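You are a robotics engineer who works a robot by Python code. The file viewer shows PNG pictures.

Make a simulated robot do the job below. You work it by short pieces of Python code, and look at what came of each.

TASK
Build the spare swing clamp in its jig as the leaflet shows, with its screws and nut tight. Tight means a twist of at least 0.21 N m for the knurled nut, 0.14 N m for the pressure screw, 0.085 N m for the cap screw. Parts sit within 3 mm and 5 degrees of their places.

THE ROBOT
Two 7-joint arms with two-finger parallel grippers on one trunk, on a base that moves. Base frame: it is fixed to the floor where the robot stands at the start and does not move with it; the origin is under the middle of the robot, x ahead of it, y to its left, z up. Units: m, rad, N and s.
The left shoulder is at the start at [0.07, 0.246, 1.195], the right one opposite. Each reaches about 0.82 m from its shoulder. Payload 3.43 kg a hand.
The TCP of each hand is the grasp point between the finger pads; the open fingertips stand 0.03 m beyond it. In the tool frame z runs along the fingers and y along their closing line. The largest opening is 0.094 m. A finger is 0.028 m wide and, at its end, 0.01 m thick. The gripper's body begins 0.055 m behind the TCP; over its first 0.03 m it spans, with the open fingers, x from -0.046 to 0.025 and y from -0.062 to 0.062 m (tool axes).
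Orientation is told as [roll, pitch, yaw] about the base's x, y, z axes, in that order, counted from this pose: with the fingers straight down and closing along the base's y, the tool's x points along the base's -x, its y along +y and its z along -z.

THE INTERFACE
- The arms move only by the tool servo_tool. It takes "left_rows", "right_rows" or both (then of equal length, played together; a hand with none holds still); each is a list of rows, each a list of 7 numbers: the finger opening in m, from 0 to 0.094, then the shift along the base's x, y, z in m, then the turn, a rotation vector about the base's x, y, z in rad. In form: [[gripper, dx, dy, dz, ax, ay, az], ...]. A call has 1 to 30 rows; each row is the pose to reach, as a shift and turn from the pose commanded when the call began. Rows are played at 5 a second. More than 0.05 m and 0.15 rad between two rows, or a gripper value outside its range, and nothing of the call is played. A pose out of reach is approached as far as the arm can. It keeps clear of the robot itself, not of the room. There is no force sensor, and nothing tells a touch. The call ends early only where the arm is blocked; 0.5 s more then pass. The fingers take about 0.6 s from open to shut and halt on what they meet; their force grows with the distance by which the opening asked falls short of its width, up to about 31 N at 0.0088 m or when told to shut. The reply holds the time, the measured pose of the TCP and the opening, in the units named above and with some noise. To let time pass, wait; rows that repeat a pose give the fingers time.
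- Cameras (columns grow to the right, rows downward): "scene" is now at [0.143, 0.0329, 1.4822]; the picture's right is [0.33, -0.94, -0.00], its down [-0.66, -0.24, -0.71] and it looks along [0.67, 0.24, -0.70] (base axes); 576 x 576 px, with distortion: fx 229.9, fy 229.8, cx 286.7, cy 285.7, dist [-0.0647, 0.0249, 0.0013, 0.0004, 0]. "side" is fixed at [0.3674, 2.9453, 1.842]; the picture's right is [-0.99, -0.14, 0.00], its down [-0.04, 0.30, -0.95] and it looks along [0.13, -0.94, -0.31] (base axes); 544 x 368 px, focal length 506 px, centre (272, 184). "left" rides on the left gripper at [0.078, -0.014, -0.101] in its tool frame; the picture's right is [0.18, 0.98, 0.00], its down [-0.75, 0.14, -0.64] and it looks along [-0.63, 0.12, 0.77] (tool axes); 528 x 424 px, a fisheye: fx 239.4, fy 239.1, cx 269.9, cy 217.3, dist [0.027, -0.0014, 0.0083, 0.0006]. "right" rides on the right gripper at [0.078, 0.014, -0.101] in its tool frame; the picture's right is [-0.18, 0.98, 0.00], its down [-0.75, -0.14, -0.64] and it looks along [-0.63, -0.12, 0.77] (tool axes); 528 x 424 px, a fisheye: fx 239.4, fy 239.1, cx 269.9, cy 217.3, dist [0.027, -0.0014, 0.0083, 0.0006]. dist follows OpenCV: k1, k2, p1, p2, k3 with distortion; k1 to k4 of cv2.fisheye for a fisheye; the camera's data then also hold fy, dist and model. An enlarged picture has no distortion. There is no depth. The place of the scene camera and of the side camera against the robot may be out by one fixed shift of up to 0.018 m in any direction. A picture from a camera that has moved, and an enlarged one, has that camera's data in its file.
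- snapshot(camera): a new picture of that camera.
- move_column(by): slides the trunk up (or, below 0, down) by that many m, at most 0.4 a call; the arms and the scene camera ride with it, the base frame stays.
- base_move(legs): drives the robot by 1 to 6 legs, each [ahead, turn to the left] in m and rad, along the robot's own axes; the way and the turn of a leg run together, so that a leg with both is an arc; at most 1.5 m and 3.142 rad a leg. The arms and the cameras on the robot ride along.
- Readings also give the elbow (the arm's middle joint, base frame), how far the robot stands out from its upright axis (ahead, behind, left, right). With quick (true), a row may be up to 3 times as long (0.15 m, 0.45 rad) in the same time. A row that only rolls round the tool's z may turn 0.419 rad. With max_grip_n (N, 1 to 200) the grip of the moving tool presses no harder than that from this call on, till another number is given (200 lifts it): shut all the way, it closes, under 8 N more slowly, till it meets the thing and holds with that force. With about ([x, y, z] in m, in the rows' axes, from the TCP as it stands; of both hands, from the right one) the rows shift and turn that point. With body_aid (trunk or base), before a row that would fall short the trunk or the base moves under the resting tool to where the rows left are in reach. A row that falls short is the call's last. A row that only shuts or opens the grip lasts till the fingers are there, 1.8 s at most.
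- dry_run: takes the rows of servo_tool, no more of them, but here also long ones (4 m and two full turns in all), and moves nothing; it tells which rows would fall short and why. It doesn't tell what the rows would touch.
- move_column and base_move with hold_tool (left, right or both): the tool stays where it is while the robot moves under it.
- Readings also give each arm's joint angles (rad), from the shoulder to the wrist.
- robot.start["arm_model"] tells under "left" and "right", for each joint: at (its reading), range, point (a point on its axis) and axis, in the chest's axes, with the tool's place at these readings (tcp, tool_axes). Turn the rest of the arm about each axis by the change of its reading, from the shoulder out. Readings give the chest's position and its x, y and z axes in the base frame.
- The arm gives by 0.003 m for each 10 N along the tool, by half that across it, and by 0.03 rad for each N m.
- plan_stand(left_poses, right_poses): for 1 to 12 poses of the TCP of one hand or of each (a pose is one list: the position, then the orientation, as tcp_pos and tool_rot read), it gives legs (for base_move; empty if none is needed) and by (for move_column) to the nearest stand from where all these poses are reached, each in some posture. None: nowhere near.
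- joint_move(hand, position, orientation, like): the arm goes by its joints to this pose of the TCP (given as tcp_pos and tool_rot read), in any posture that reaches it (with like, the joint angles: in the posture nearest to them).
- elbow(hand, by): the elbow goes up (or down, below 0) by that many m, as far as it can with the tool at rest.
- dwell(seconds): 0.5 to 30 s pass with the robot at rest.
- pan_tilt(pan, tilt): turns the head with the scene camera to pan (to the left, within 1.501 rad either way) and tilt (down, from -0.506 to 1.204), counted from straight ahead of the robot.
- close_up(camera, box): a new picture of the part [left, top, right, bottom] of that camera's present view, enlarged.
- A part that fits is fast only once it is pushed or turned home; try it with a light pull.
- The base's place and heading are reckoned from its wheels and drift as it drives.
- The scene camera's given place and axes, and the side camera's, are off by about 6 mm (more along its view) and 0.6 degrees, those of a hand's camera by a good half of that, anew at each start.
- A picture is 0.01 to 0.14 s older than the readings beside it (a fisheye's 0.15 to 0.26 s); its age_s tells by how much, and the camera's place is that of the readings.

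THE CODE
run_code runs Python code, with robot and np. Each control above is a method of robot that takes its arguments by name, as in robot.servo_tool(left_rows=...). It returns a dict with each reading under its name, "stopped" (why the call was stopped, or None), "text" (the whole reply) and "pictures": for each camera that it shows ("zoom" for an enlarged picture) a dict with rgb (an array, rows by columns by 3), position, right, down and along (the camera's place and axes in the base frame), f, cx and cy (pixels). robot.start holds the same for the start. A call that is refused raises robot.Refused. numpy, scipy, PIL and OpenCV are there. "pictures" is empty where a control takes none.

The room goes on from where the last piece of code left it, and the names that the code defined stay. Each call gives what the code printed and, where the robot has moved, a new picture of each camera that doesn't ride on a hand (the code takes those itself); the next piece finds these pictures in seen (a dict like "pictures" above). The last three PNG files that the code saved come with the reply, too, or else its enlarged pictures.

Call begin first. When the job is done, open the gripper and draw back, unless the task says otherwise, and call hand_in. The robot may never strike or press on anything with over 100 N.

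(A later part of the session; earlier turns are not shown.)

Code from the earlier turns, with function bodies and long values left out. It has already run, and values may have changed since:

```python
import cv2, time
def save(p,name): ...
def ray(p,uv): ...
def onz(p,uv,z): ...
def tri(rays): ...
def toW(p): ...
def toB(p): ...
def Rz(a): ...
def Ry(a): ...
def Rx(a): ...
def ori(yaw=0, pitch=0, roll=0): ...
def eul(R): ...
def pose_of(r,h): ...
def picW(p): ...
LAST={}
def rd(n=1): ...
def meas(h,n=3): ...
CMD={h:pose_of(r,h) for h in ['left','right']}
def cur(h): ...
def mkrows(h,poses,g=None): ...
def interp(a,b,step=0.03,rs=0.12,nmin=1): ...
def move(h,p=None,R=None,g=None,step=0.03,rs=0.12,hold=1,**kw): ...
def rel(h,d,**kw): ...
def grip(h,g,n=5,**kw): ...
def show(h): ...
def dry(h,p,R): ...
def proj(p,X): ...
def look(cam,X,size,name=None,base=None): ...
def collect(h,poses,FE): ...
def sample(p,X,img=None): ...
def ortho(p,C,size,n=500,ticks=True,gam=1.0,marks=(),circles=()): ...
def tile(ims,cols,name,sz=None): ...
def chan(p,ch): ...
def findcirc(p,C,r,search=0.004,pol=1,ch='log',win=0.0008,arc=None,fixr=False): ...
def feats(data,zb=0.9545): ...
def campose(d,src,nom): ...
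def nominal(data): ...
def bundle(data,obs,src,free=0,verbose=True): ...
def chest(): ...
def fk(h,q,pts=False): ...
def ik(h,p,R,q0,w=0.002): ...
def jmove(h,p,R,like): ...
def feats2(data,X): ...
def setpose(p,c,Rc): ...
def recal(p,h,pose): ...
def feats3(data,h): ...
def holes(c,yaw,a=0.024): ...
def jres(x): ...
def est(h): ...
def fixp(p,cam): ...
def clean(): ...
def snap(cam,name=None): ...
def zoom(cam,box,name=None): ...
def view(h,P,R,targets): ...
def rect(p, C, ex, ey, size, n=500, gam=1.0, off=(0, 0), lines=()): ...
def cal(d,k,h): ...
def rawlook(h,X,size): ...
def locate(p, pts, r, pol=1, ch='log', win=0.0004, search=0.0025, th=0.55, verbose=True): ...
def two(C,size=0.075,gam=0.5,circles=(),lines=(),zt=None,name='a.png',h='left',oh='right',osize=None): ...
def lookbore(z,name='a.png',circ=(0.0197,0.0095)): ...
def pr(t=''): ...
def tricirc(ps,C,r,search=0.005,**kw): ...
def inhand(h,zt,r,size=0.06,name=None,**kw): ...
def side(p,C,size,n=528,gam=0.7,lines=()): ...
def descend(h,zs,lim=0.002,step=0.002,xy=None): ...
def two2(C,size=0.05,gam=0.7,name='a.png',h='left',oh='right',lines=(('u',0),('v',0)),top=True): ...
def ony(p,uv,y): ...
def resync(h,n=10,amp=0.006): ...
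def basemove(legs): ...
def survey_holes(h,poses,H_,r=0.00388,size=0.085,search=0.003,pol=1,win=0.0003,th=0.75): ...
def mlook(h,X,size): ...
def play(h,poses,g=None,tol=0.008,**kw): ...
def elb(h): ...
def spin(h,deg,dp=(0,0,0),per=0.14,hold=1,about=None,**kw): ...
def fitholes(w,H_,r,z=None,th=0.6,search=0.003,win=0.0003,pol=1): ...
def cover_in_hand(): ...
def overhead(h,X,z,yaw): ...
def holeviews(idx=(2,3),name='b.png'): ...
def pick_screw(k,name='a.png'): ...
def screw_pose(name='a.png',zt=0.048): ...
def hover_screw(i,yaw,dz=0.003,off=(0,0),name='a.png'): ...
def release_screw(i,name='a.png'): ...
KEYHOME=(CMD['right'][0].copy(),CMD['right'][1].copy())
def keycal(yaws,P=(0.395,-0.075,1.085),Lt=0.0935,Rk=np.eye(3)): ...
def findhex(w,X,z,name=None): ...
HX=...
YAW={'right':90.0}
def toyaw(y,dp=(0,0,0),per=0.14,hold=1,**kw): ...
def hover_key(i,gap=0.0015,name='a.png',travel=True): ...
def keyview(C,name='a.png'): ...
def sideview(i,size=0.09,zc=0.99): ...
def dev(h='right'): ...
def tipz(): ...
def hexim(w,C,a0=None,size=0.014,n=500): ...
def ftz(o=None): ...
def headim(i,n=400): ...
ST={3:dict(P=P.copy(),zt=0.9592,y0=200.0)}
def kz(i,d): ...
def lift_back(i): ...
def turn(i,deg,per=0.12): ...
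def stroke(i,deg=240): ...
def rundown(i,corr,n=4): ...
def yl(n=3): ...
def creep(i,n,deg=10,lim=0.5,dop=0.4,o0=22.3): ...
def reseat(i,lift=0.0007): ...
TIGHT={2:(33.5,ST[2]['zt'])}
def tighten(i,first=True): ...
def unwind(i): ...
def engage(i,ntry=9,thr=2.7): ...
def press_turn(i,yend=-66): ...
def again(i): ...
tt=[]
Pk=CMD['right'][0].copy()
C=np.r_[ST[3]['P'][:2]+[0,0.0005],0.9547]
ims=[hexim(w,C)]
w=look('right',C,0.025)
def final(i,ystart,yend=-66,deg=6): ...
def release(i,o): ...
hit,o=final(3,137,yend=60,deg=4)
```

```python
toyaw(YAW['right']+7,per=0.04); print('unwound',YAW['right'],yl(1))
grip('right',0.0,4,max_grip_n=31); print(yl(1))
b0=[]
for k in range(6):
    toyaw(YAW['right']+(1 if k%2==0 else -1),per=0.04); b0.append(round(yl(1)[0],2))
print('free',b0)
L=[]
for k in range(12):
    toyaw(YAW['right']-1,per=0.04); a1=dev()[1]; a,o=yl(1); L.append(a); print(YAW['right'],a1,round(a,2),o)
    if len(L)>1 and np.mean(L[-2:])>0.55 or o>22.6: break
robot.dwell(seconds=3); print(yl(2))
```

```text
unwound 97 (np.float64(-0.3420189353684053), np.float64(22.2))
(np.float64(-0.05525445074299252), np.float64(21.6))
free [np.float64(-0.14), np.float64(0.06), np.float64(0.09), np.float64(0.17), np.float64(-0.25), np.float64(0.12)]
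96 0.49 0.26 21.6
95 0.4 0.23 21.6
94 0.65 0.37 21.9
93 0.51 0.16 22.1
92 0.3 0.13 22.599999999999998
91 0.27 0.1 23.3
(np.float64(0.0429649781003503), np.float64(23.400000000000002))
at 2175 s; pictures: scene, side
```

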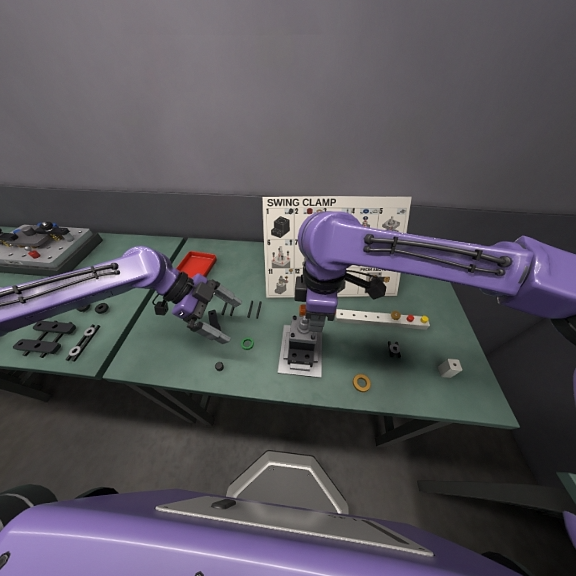

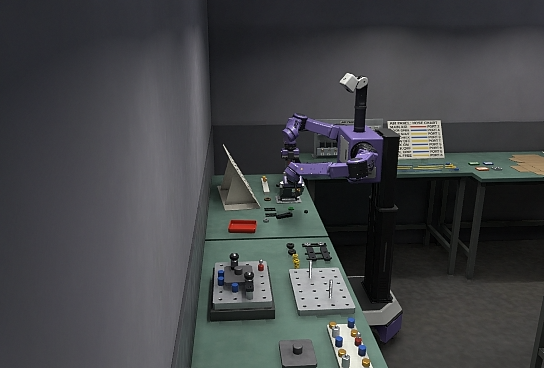

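```python
def release(i):
    o=LAST['r']['right_opening']*1e3
    toyaw(YAW['right']+max(0,o-21.6)/0.42+4,per=0.04); print('unwound',YAW['right'],yl(1))
    move('right',kz(i,0.005),step=0.0015); TIGHT[i]=(YAW['right'],ST[i]['zt'])
    fr=[]
    for k in range(4):
        toyaw(YAW['right']-3,per=0.06); fr.append(dev()[1])
    print('free immediate lag',fr,dev(),LAST['r']['right_opening']); toyaw(90)
release(3)
hover_key(0)
```

```text
unwound 99.28571428571429 (np.float64(-0.2213112125127345), np.float64(21.5))
free immediate lag [0.31, 0.22, 0.01, 0.32] (array([ 0.9, -0.9,  1. ]), 0.32) 0.0215
right at [0.4724 0.029  1.0534] ypr [-162.38    0.11    0.11] open 0.0215 | meas-cmd mm [-0.1 -1.1  1.2] q [1.445, 0.223, 1.895, 1.566, -0.812, -2.375, -1.239]
at 2192 s; pictures: scene, side, a.png
```

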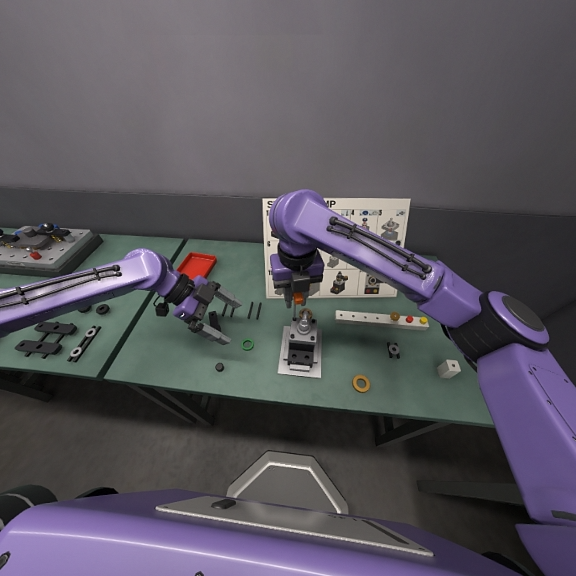

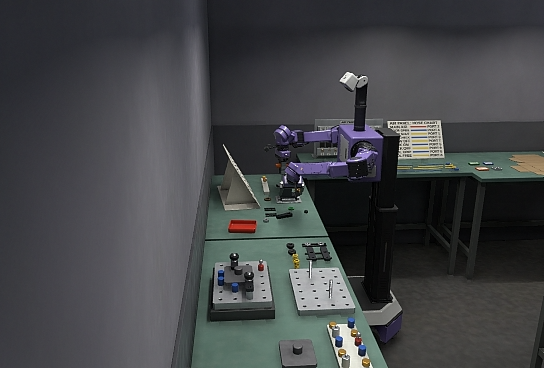

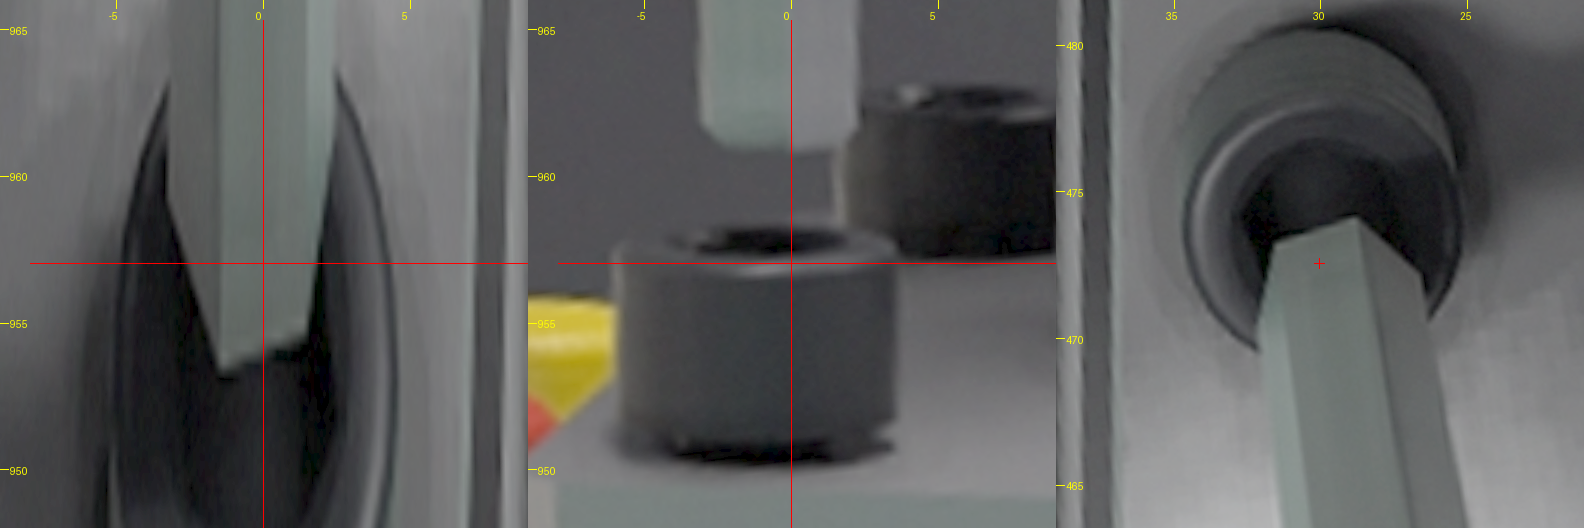

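```python
ST[0]['P']=ST[0]['P']+np.array([0.0007,0.0002,0]); LT=0.0932
def seat(i,y):
    move('right',kz(i,0.003),step=0.003); toyaw(y); move('right',kz(i,0.001),step=0.002); rd(); d0=dev()[0][2]
    move('right',kz(i,-0.0050),step=0.0012); rd(); d=dev()[0][2]; out=[d]
    while d-d0*0.5>2.2 and len(out)<10:
        toyaw(YAW['right']-8,per=0.04); rd(); d=dev()[0][2]; out.append(d)
    print('seat d0',d0,out,'yaw',YAW['right'])
    return d-d0*0.5<=2.2
def steps(i,deg,yend,lim=0.45):
    out=[]; L=[0,0]; hit=False
    while YAW['right']-deg>=yend:
        turn(i,deg if L[-1]<0.3 else min(deg,1.5),per=0.05); a,o=yl(1); L.append(a); out.append('%.0f:%.2f/%.1f/%.1f'%(YAW['right'],a,o,dev()[0][2]))
        if np.mean(L[-2:])>lim or a>lim*1.6 or o>22.6: hit=True; break
    print(' '.join(out)); print('zt',ST[i]['zt']); return hit
grip('right',0.0,3,max_grip_n=200); print(yl(1))
print(seat(0,205))
turn(0,YAW['right']+60); rd(); print(dev(),ST[0]); save(headim(0),'b.png')
```

```text
(np.float64(-0.3763534808080111), np.float64(21.5))
seat d0 1.2 [np.float64(2.1)] yaw 205
True
(array([ 0. , -1.1,  1.5]), 0.36) {'P': array([0.4733, 0.0302, 0.9597]), 'zt': np.float64(0.956297222222222), 'y0': 198.0}
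at 2206 s; pictures: scene, side, b.png
```

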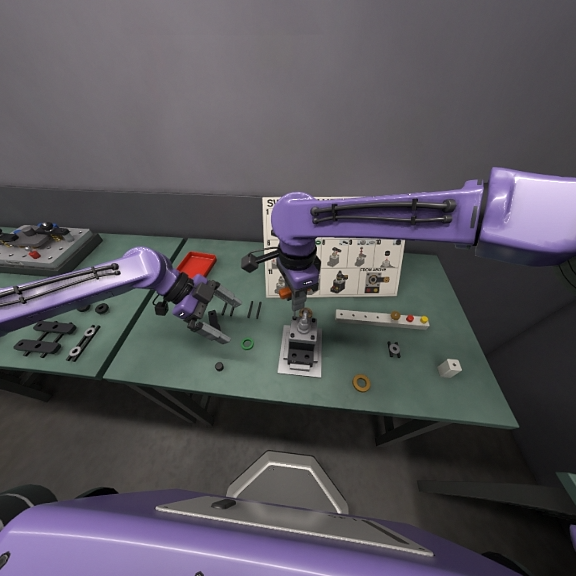

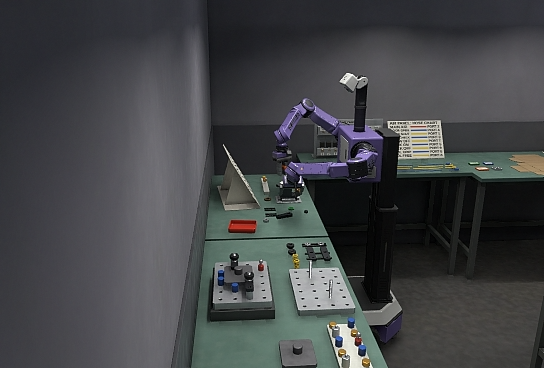

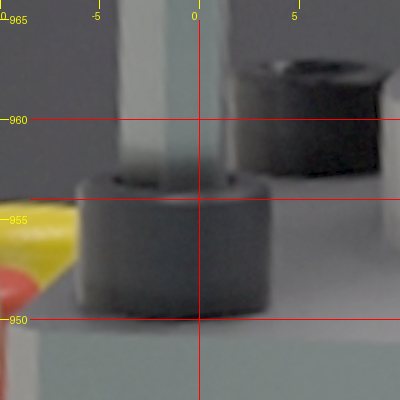

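```python
def reseat2(i):
    y=YAW['right']+9
    while y+60<=205: y+=60
    toyaw(YAW['right']+5,per=0.05); return seat(i,y)
print(reseat2(0)); turn(0,120); hit=steps(0,5,-62)
if not hit:
    print(reseat2(0)); hit=steps(0,3,-30)
print(hit, yl(2)); save(headim(0),'b.png')
```

```text
seat d0 1.1 [np.float64(2.4)] yaw 189
True
64:0.29/21.3/2.4 59:0.30/21.6/2.4 58:-0.09/21.6/2.4 52:-0.07/21.6/2.4 48:-0.12/21.6/2.4 42:0.24/21.6/2.3 38:0.32/21.6/2.3 36:0.21/21.6/2.3 31:0.28/21.6/2.3 26:0.07/21.6/2.5 21:0.03/21.6/2.6 16:0.10/21.6/2.6 11:0.40/21.6/2.7 10:0.07/21.6/2.6 4:0.08/21.6/2.6 -0:0.04/21.6/2.7 -6:0.23/21.6/2.7 -10:0.24/21.6/2.7 -16:0.20/21.6/2.6 -20:0.16/21.6/2.6 -26:0.06/21.6/2.6 -30:0.19/21.6/2.6 -36:0.15/21.6/2.5 -40:0.16/21.6/1.7 -46:0.29/21.6/1.8 -50:0.02/21.6/1.7 -56:0.21/21.6/1.8 -60:-0.00/21.6/1.8
zt 0.9556041666666669
seat d0 1.7 [np.float64(2.1)] yaw 188.5
True
186:0.32/21.6/2.4 184:0.33/21.6/2.1 182:0.34/21.6/2.0 181:0.18/21.6/2.0 178:0.03/21.6/2.0 175:0.39/21.6/2.0 174:0.23/21.6/2.1 170:0.19/21.6/2.1 168:0.03/21.6/2.2 164:-0.06/21.6/2.1 162:-0.04/21.6/2.2 158:-0.08/21.6/2.2 156:0.06/21.6/2.2 152:0.08/21.6/2.2 150:-0.02/21.6/2.2 146:0.06/21.6/2.2 144:0.08/21.6/2.2 140:0.16/21.6/2.2 138:-0.05/21.6/2.2 134:0.15/21.6/2.2 132:0.11/21.5/2.3 128:-0.04/21.5/2.2 126:0.09/21.5/2.2 122:0.06/21.5/2.2 120:-0.32/21.5/2.2 116:0.04/21.5/2.2 114:0.06/21.5/2.2 110:0.02/21.5/2.2 108:0.27/21.5/2.2 104:0.12/21.5/2.2 102:-0.09/21.5/2.2 98:-0.01/21.5/2.2 96:0.13/21.5/2.3 92:0.09/21.5/2.3 90:0.34/21.5/2.3 88:-0.11/21.5/2.3 85:0.20/21.5/2.3 82:0.39/21.5/2.3 80:0.12/21.5/2.3 78:0.25/21.5/2.3 74:0.04/21.5/2.3 72:0.35/21.5/2.3 70:0.19/21.5/2.3 67:0.04/21.5/2.3 64:0.06/21.5/2.3 61:0.31/21.5/2.4 60:0.15/21.5/2.4 56:0.17/21.5/2.4 54:0.24/21.5/2.4 50:0.09/21.5/2.4 48:0.69/21.5/2.4 46:-0.11/21.5/2.4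 43:0.37/21.5/2.4 42:0.15/21.5/2.4 38:0.40/21.5/2.4 37:0.19/21.5/2.4 34:0.03/21.5/2.4 31:-0.12/21.5/2.4 28:-0.04/21.5/2.4 25:0.21/21.5/2.5 22:-0.17/21.5/2.6 19:0.02/21.5/2.6 16:-0.19/21.6/2.6 13:-0.11/21.6/2.6 10:-0.26/21.6/2.6 7:-0.12/21.6/2.6 4:-0.05/21.6/2.6 1:-0.08/21.6/2.6 -2:0.11/21.6/2.6 -5:-0.21/21.6/2.6 -8:-0.25/21.6/2.7 -11:0.63/22.0/2.8 -12:0.18/22.9/2.9
zt 0.9550458333333299
True (np.float64(0.009548712451171764), np.float64(22.95))
at 2361 s; pictures: scene, side, b.png
```

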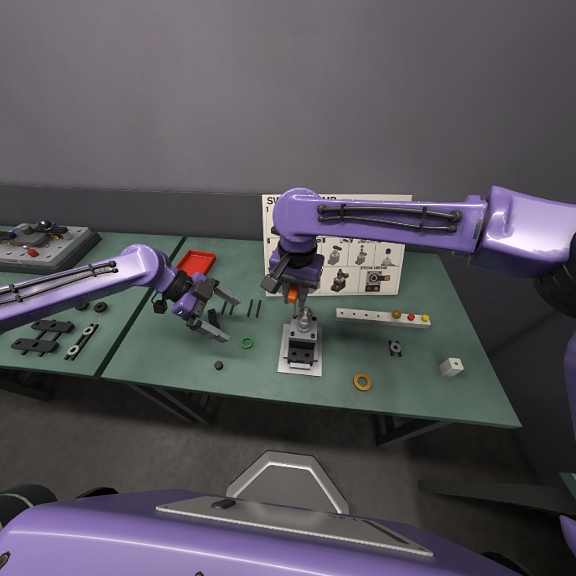

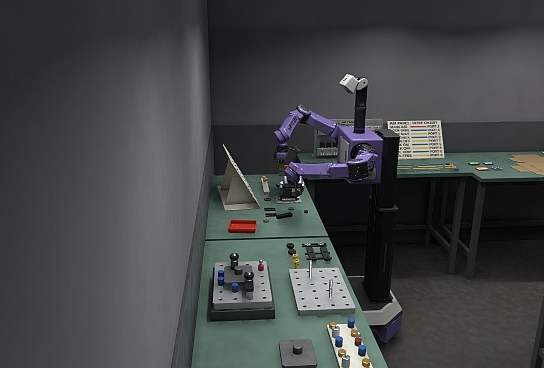

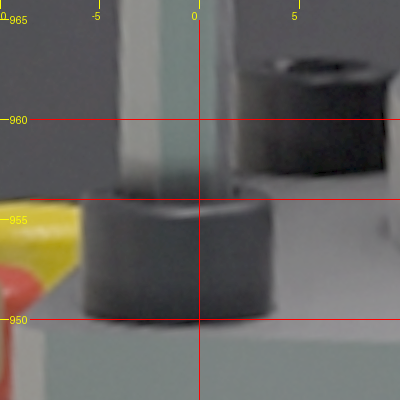

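```python
release(0)
for i in (2,1): HX[i]=(np.r_[ST[i]['P'][:2],0.9557],170.0)
hover_key(2,gap=0.001)
```

```text
unwound -5.16666666666667 (np.float64(-0.16184081456320748), np.float64(21.6))
free immediate lag [0.32, 0.11, 0.01, 0.15] (array([ 0.6, -1.2,  2.6]), 0.15) 0.0216
right at [0.4262 0.0302 1.0524] ypr [170.01  -0.11  -0.06] open 0.0216 | meas-cmd mm [ 0.7 -0.3  2.5] q [1.478, 0.265, 1.876, 1.733, -0.726, -2.367, -0.614]
at 2379 s; pictures: scene, side, a.png
```

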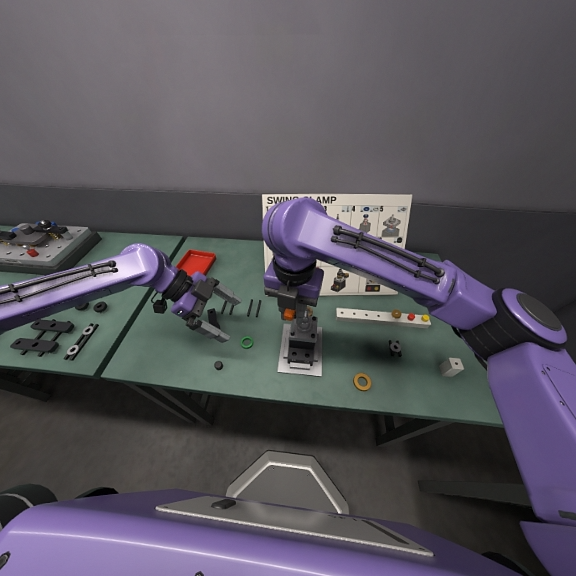

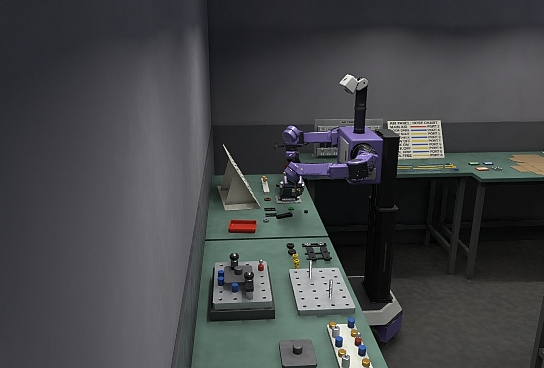

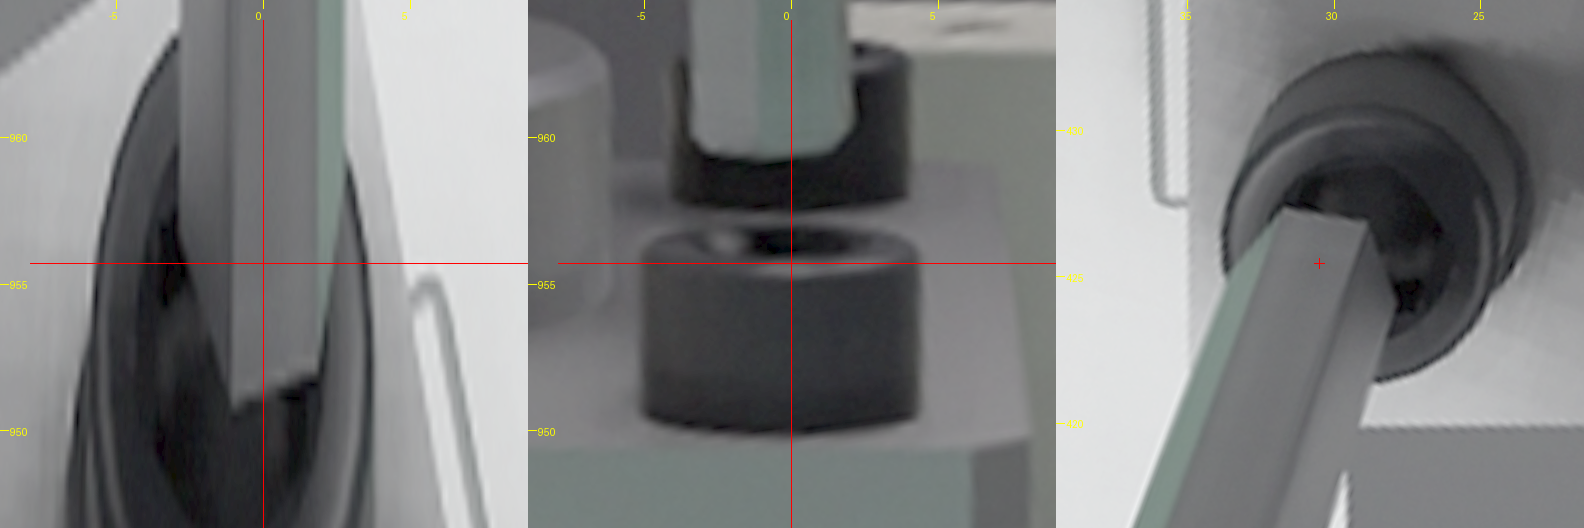

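```python
CMD['right']=(CMD['right'][0]+[0,0,0.0023],CMD['right'][1])
ST[2]['P']=ST[2]['P']+np.array([-0.0002,-0.0010,0]); ST[2]['zt']=0.9555
def steps(i,deg,yend,lim=0.6):
    out=[]; L=[0,0]; hit=False; o0=LAST['r']['right_opening']*1e3; o=o0
    while YAW['right']-deg>=yend:
        turn(i,deg if (L[-1]<0.45 and o<o0+0.25) else 1.5,per=0.05); a,o=yl(1); L.append(a); out.append('%.0f:%.2f/%.1f/%.1f'%(YAW['right'],a,o,dev()[0][2]))
        if np.mean(L[-2:])>lim or a>1.1 or o>22.9: hit=True; break
    print(' '.join(out)); print('zt',ST[i]['zt']); return hit
print(seat(2,160)); hit=steps(2,3,-30); print(hit,yl(1)); save(headim(2),'b.png')
```

```text
seat d0 -0.5 [np.float64(0.8)] yaw 160
True
157:0.22/21.4/0.7 154:0.01/21.4/0.7 151:0.15/21.4/0.7 148:0.51/21.7/2.5 146:0.46/21.7/2.5 145:0.42/21.7/2.5 144:0.43/21.7/2.5 142:0.49/21.7/2.5 140:0.33/21.7/2.6 139:0.69/21.7/2.6 138:0.58/21.7/2.6
zt 0.9554374999999996
True (np.float64(0.46832262097315874), np.float64(21.7))
at 2397 s; pictures: scene, side, b.png
```

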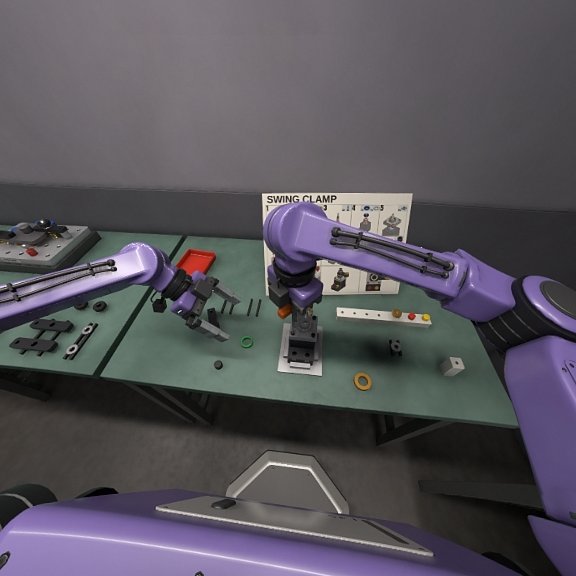

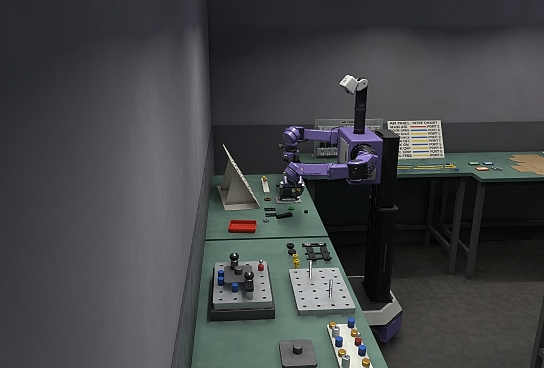

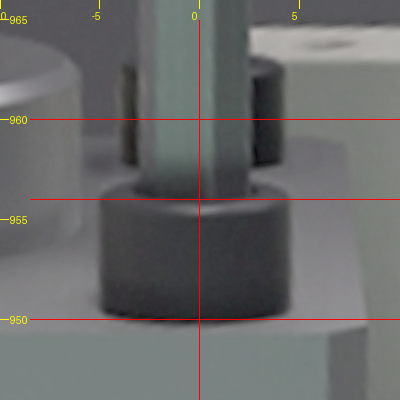

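```python
hit=steps(2,2,30,lim=0.9); print(hit,yl(1)); save(headim(2),'b.png')
```

```text
136:0.58/21.7/2.6 134:0.24/21.7/2.6 132:0.41/21.7/2.6 130:0.63/21.7/2.6 128:0.47/21.7/2.6 127:0.71/21.7/2.6 126:0.44/21.7/2.6 124:0.49/21.7/2.6 122:0.33/21.7/2.6 120:0.55/21.7/2.6 118:0.56/21.7/2.6 117:0.51/21.7/2.6 116:0.52/21.7/2.6 114:0.36/21.7/2.6 112:0.53/21.7/2.6 110:0.42/21.7/2.6 108:0.59/21.7/2.6 107:0.66/21.7/2.5 106:0.67/21.8/2.6 104:0.74/21.8/2.6 102:0.80/21.8/2.6 101:0.70/21.8/2.6 100:0.77/21.8/2.6 98:0.78/21.8/2.6 96:0.62/21.8/2.6 95:0.63/21.8/2.6 94:0.35/21.8/2.6 92:0.46/21.8/2.6 90:0.64/21.8/2.6 88:0.71/21.8/2.6 87:0.78/21.8/2.6 86:0.96/21.8/2.6 84:0.74/21.8/2.6 82:0.75/21.8/2.6 81:1.45/22.0/2.6
zt 0.9552805555555541
True (np.float64(1.3913304760263046), np.float64(22.1))
at 2434 s; pictures: scene, side, b.png
```

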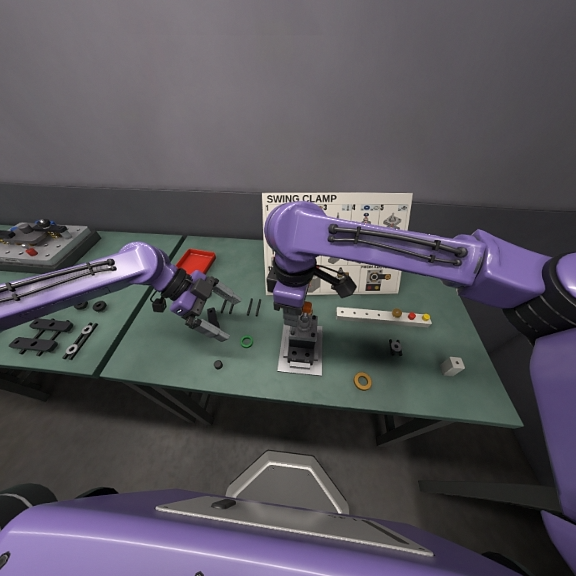

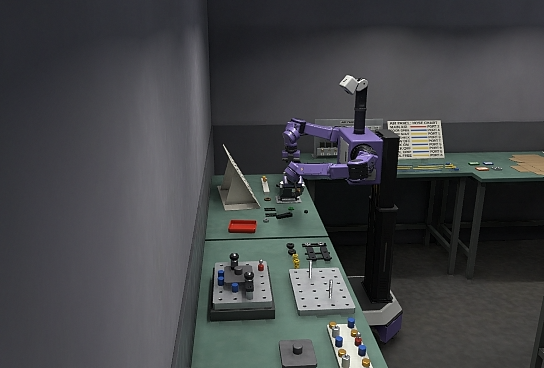

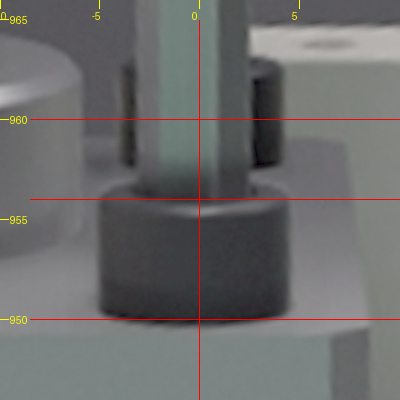

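```python
release(2)
hover_key(1,gap=0.001)
```

```text
unwound 86.19047619047619 (np.float64(-0.13221535080855507), np.float64(21.4))
free immediate lag [0.0, 0.25, 0.22, 0.29] (array([-0. ,  0.2,  0. ]), 0.29) 0.0214
right at [ 0.4727 -0.0193  1.0515] ypr [169.78  -0.06   0.06] open 0.0214 | meas-cmd mm [-0.5 -1.   1.6] q [1.48, 0.379, 1.892, 1.672, -0.733, -2.377, -0.78]
at 2449 s; pictures: scene, side, a.png
```

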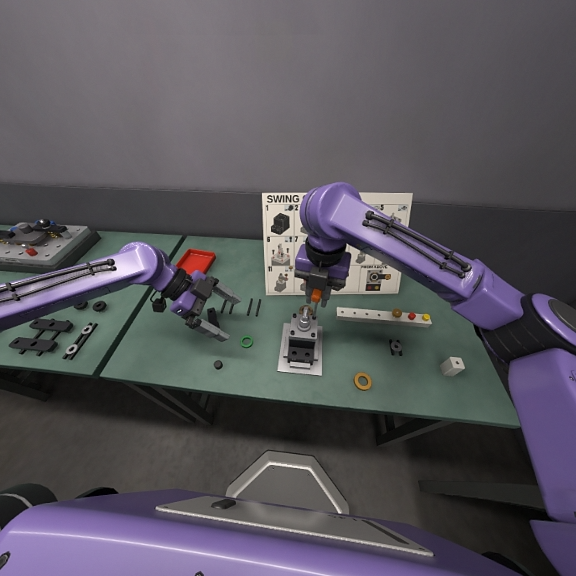

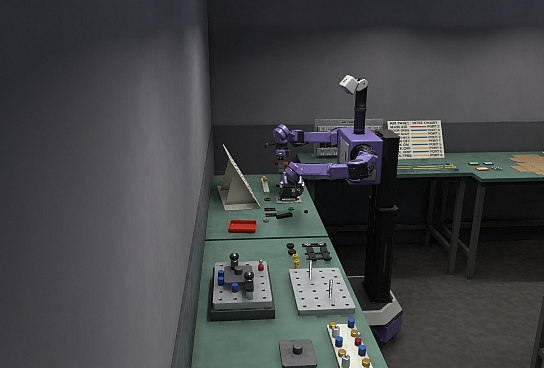

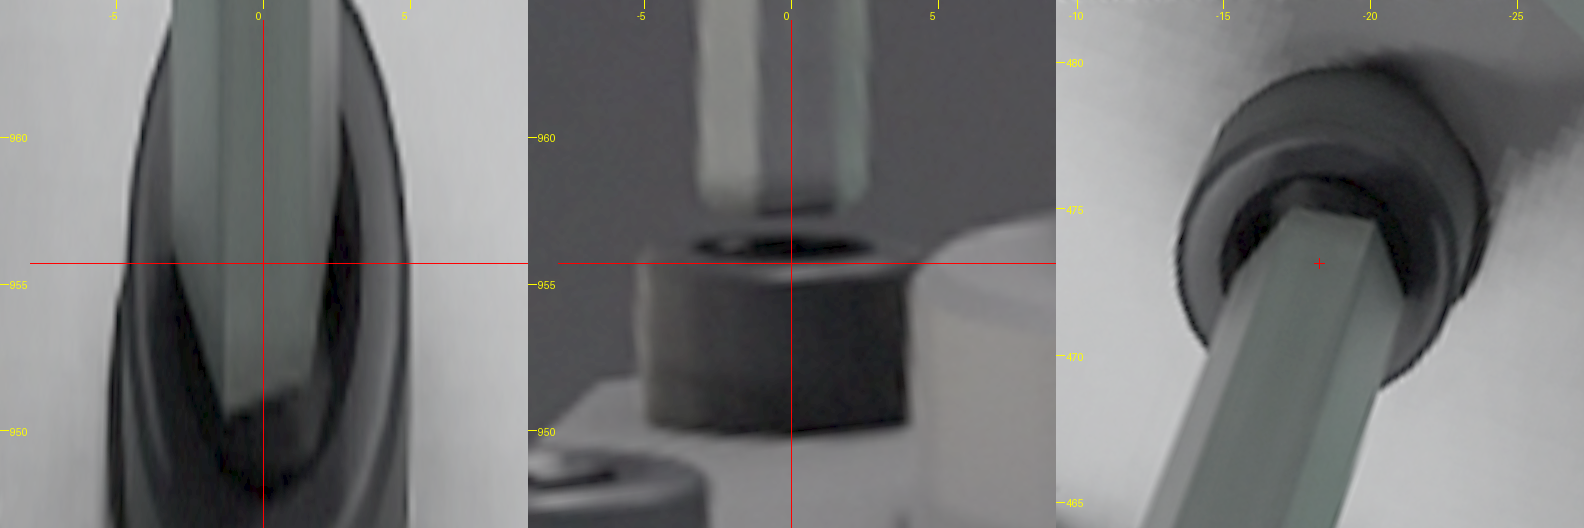

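```python
ST[1]['zt']=0.9553
print(seat(1,189)); hit=steps(1,2,60,lim=0.95); print(hit,yl(1)); save(headim(1),'b.png')
```

```text
seat d0 -1.2 [np.float64(1.3)] yaw 189
True
187:0.14/21.2/1.3 185:0.25/21.2/1.3 183:0.19/21.2/1.3 181:0.58/21.6/1.3 180:1.34/21.7/1.3
zt 0.955273611111111
True (np.float64(1.0496184775570214), np.float64(21.7))
at 2460 s; pictures: scene, side, b.png
```

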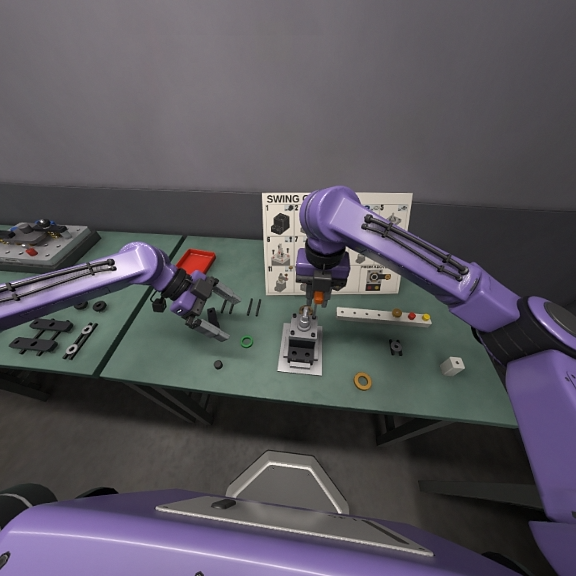

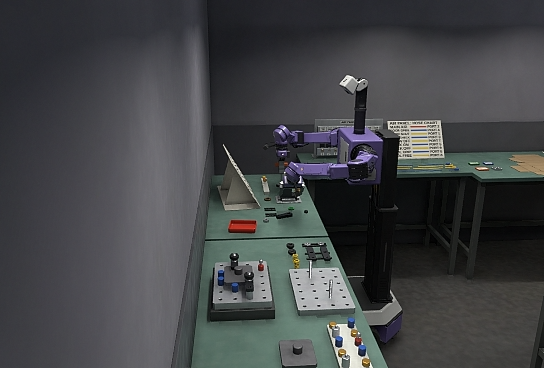

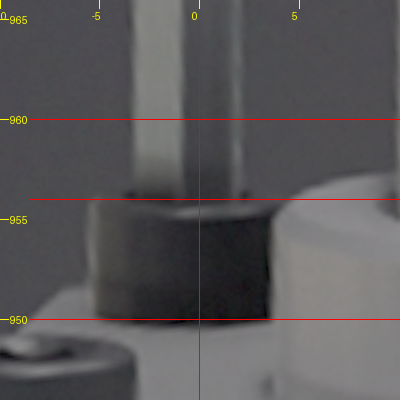

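```python
release(1)
p=CMD['right'][0]; move('right',[p[0],p[1],1.13],step=0.015)
move('right',[0.43,-0.20,1.12],step=0.03)
resync('right',12); print(KEYHOME, eul(CMD['right'][1]))
move('right',[0.4141,-0.365,1.10],ori(91),step=0.03); YAW['right']=91
move('right',[0.4141,-0.365,0.91+LT+0.006],step=0.015); rd(); show('right')
C=np.array([0.4141,-0.365,0.91]); w=look('right',C,0.05); s=look('scene',C+[0,0,0.02],0.15)
tile([ortho(w,C,0.04,528,gam=0.8,marks=[C]),side(w,C,0.04),cv2.resize(s['rgb'],(528,528))],3,'a.png')
```

```text
unwound 183.73809523809524 (np.float64(0.0774113941692903), np.float64(21.6))
free immediate lag [0.04, 0.23, 0.2, 0.16] (array([ 0.8, -0.7, -1.3]), 0.16) 0.0216
right resync [-0.2  -1.23  0.17] [-1.06 -1.33  1.26] [0.68 0.52 0.44]
(array([ 0.4141, -0.365 ,  0.959 ]), array([[ 0.0175, -0.9998, -0.    ],
       [-0.9998, -0.0175,  0.    ],
       [ 0.    , -0.    , -1.    ]])) [90.0723  0.0609 -0.0764]
right at [ 0.4143 -0.3643  1.0088] ypr [90.93 -0.11 -0.06] open 0.0215 | meas-cmd mm [ 0.2  0.7 -0.4] q [1.77, 1.522, 1.485, 2.107, -0.819, -2.042, -0.297]
at 2487 s; pictures: scene, side, a.png
```

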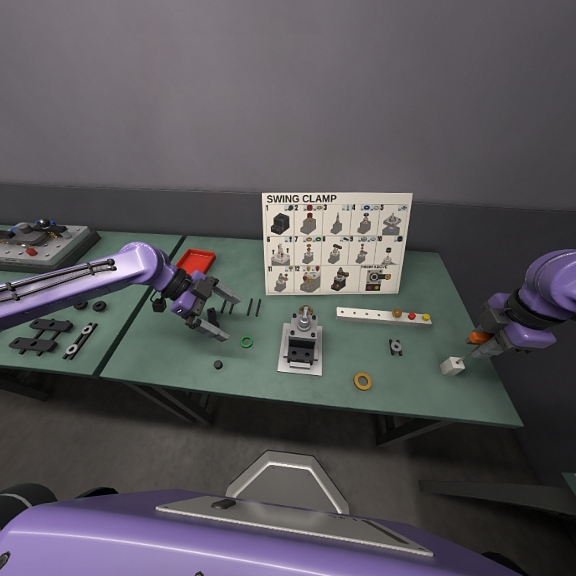

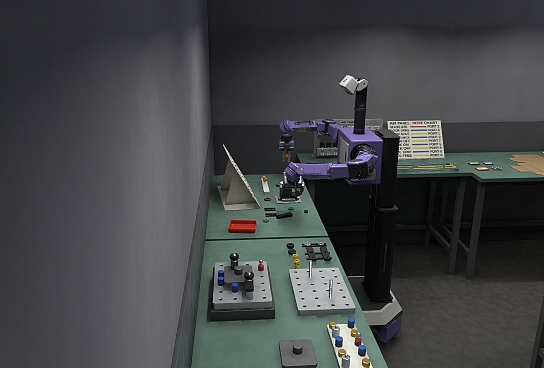

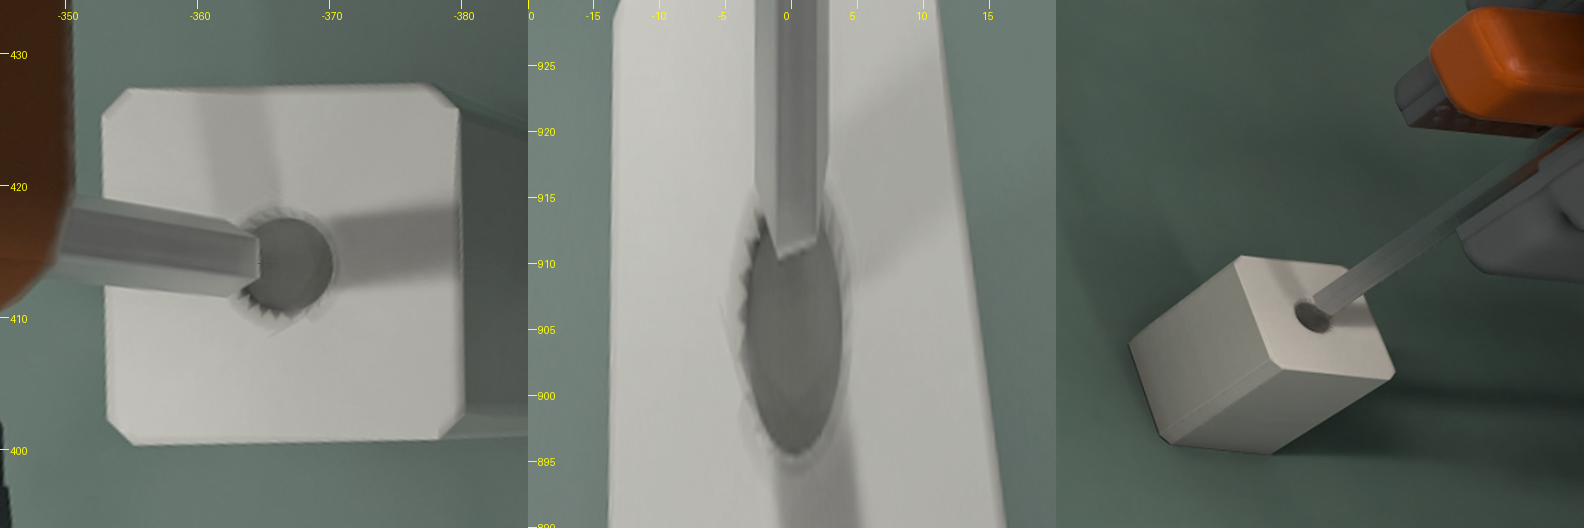

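```python
move('right',[0.4141,-0.3665,0.91+LT+0.0015],step=0.002); rd()
w=look('right',C,0.05); im=ortho(w,C,0.03,528,gam=0.8,marks=[C])
ok=descend('right',[1.000,0.996,0.985,0.970,0.962],lim=0.003,step=0.004)
w=look('right',C,0.05); s=look('scene',C+[0,0,0.02],0.15)
tile([im,ortho(w,C,0.03,528,gam=0.8,marks=[C]),cv2.resize(s['rgb'],(528,528))],3,'a.png')
```

```text
z 1000.0 dev [ 0.3 -0.8 -0.3] [90.93 -0.11 -0.06]
z 996.0 dev [ 0.   0.1 -0.3] [90.93 -0.34 -0.17]
z 985.0 dev [-1.   0.9 -1.1] [90.87 -0.17 -0.11]
z 970.0 dev [-0.9  0.  -1.1] [90.87 -0.17  0.  ]
z 962.0 dev [-0.3  1.2  0.1] [90.87 -0.11 -0.11]
at 2495 s; pictures: scene, side, a.png
```

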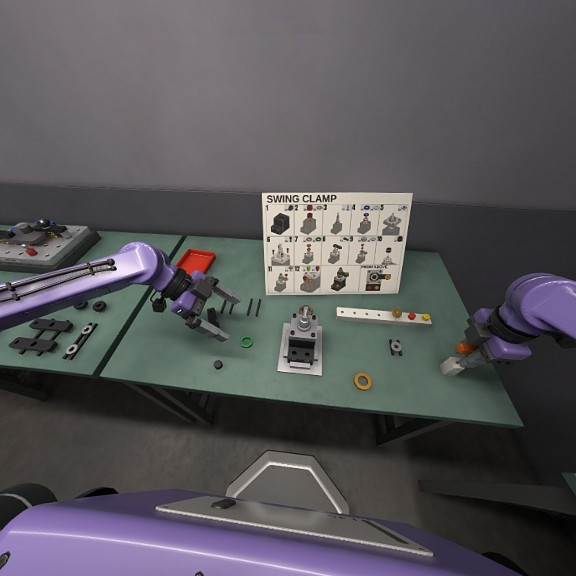

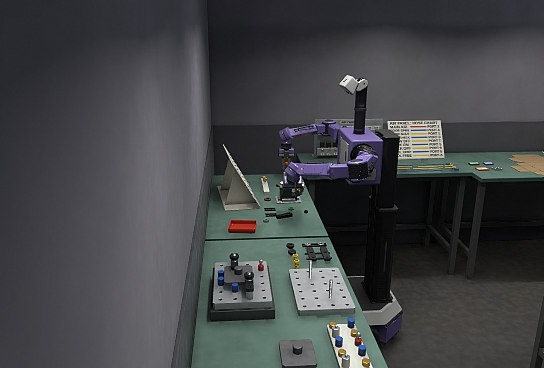

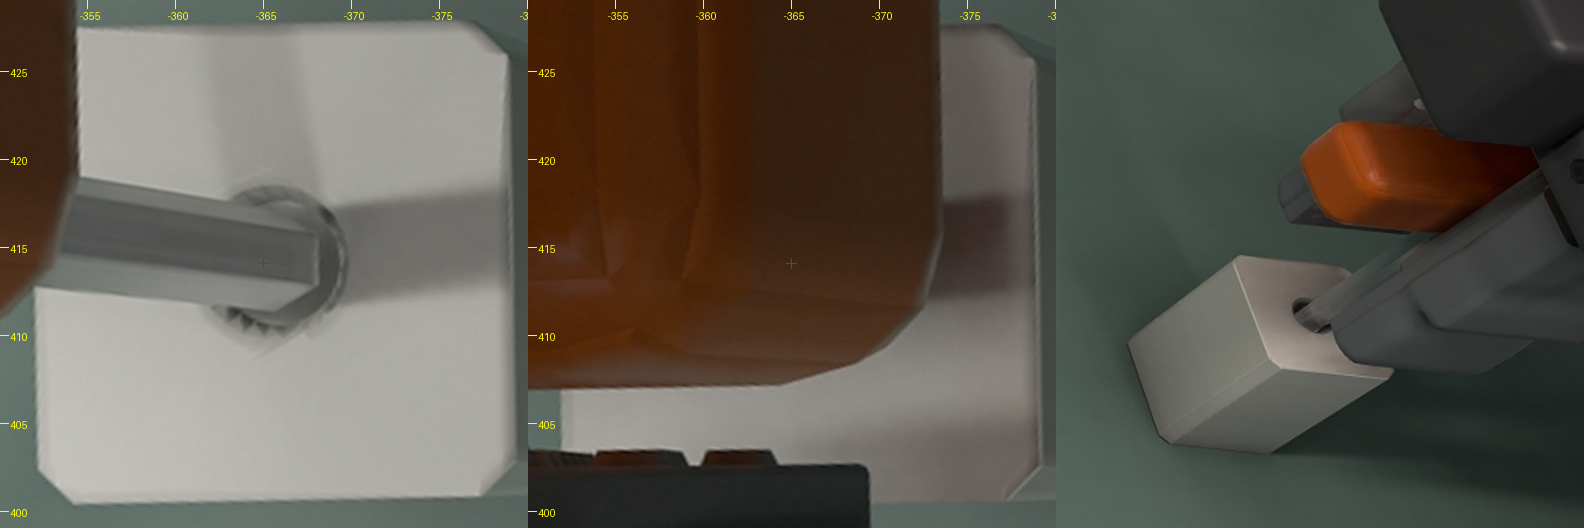

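```python
descend('right',[0.9595,0.958],lim=0.0012,step=0.002)
grip('right',0.026,3); grip('right',0.036,3)
rel('right',(0,0,0.07),step=0.012); rd()
s=look('scene',C+[0,0,0.04],0.2); w=snap('right')
tile([cv2.resize(s['rgb'],(424,424)),w['rgb']],2,'a.png')
```

```text
z 959.5 dev [ 1.6  1.5 -0.6] [90.87 -0.11 -0.11]
z 958.0 dev [ 1.7 -0.2 -1.1] [90.87 -0.11 -0.11]
at 2501 s; pictures: scene, side, a.png
```

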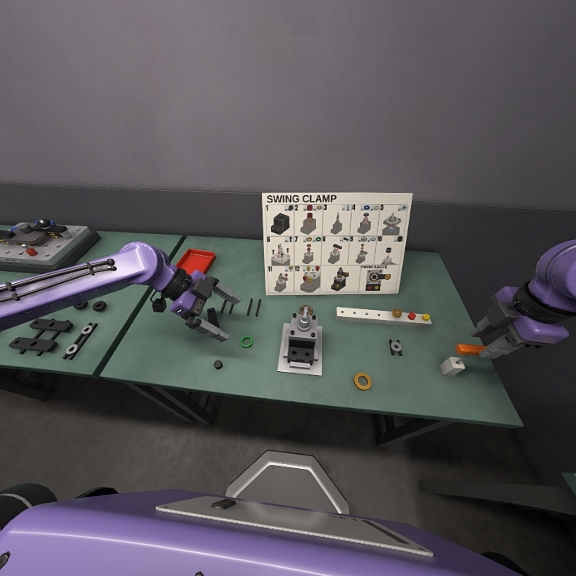

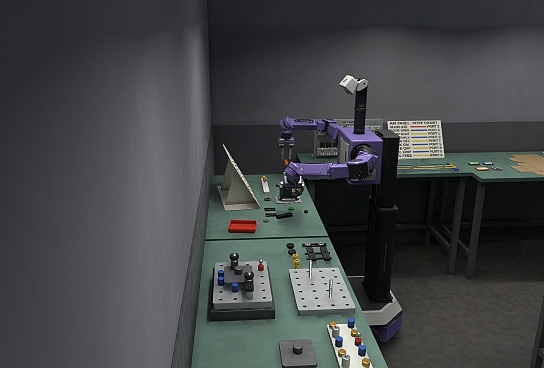

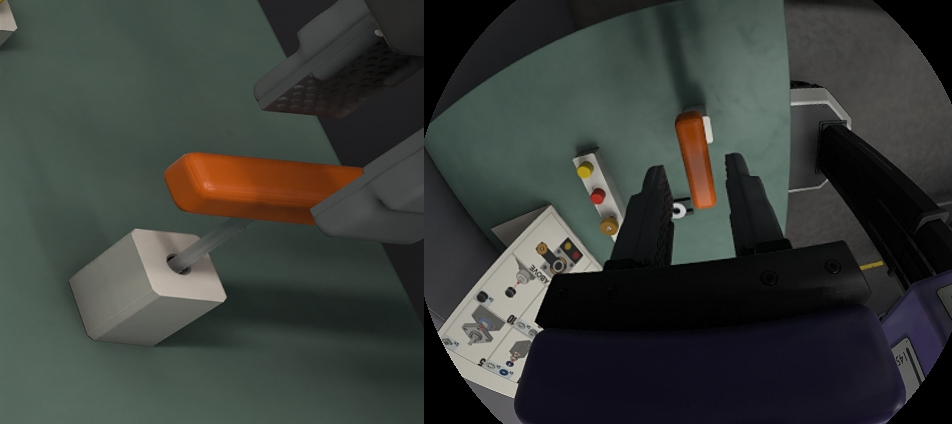

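```python
rel('right',(0,0.03,0.05),step=0.02)
boxes=[(293,236,325,268),(321,236,353,268),(349,236,381,268),(378,236,410,268),(265,264,297,296),(294,264,326,296),(324,264,356,296),(361,263,395,297)]
Z=[zoom('scene',b) for b in boxes]
tile(Z,4,'a.png',sz=400)
```

```text
at 2503 s; pictures: scene, side, a.png
```

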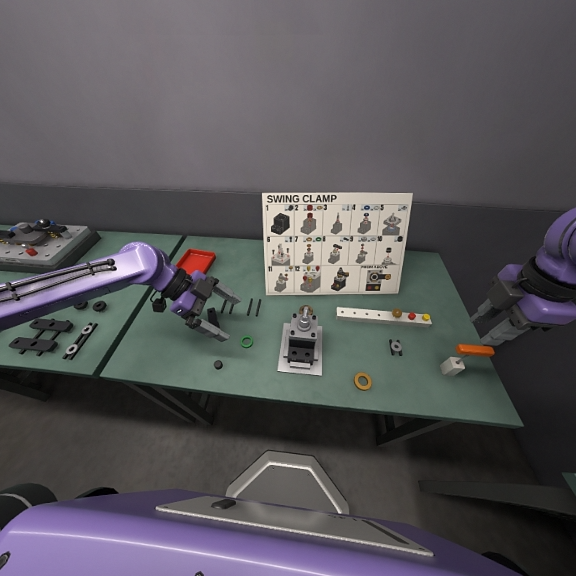

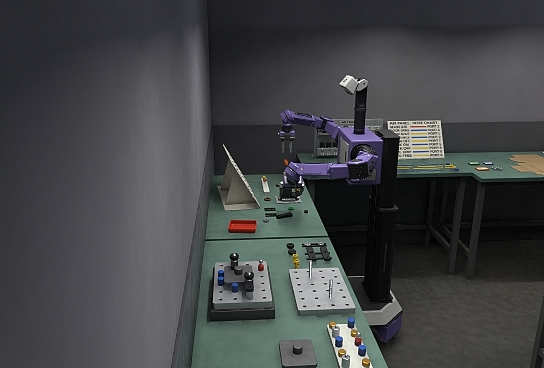

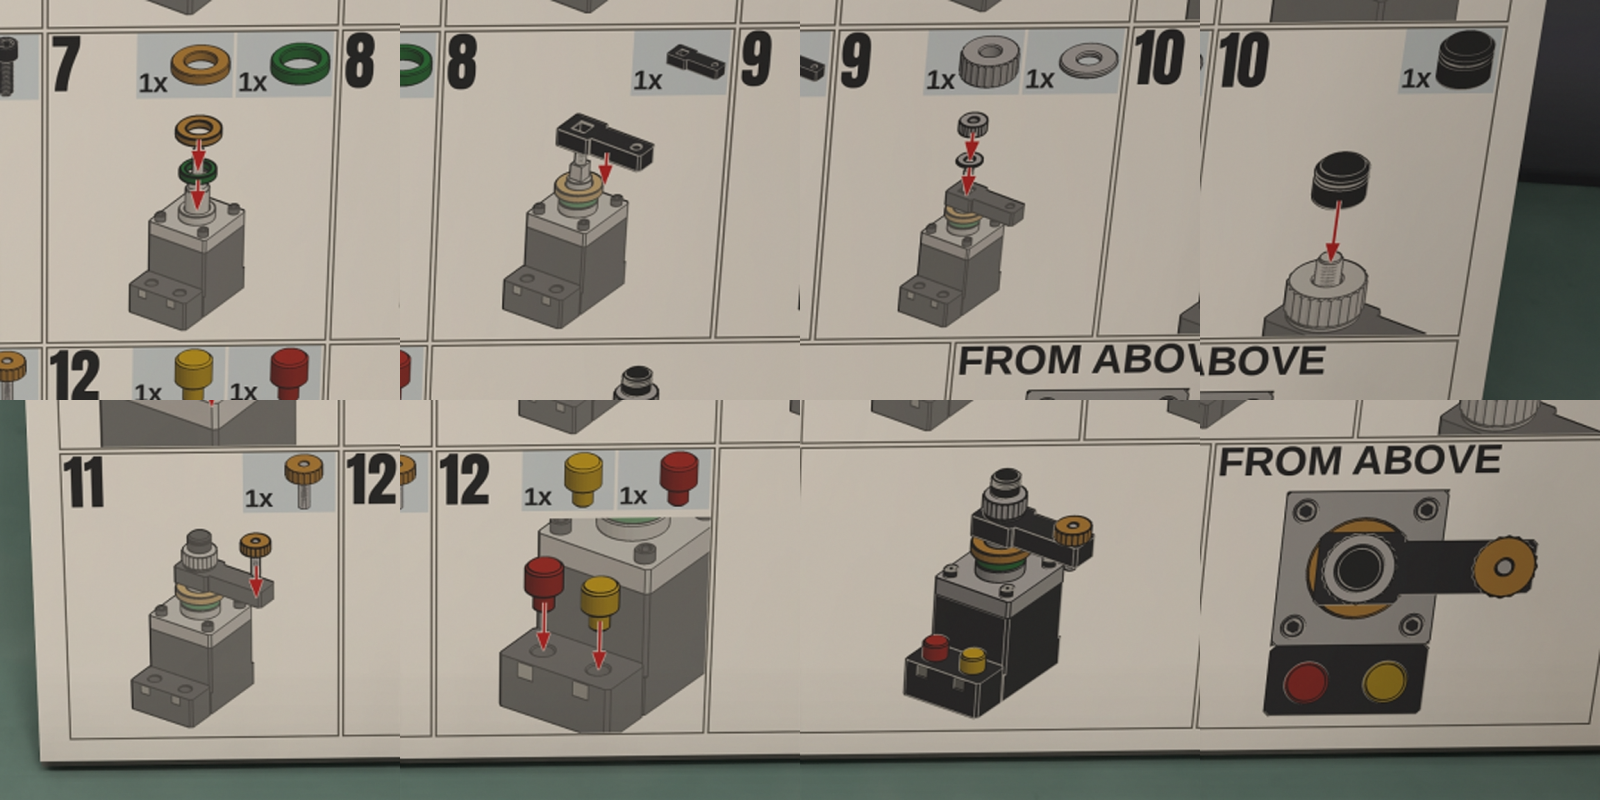

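```python
move('left',[0.438,0.20,1.06],step=0.02)
move('left',[0.44,0.20,1.04],ori(0),step=0.02,rs=0.12); resync('left',10)
GR=np.array([0.432,0.151,0.867])
P,R=overhead('left',GR,0.97,0); print(P)
move('left',[P[0],P[1],1.04],R); 
w=view('left',P,R,[(GR,0.07)])[0]; show('left')
f=findcirc(w,GR,0.01725,0.008,pol=-1,ch='gr'); f2=findcirc(w,f['C'],0.0113,0.002,pol=1,ch='gr'); print(f['C'],f['r'],f['inl'],f2['C'],f2['r'],f2['inl'])
tile([ortho(w,GR,0.06,528,circles=[(f['C'],f['r']),(f2['C'],f2['r'])]),cv2.resize(snap('left')['rgb'],(658,528))],2,'a.png')
```

```text
left resync [-0.19  0.32 -0.57] [-0.16 -0.35  2.28] [0.98 0.68 0.63]
[0.5151 0.1671 0.97  ]
left at [0.5137 0.1679 0.9714] ypr [-0.   -0.11  0.  ] open 0.0941 | meas-cmd mm [-1.4  0.8  1.4] q [2.122, 0.567, 0.876, 1.71, -0.738, -1.386, 1.267]
[0.4324 0.1521 0.867 ] 0.01688474414970777 1.0 [0.4323 0.1521 0.867 ] 0.011048840249149941 0.9333333333333333
at 2520 s; pictures: scene, side, a.png
```

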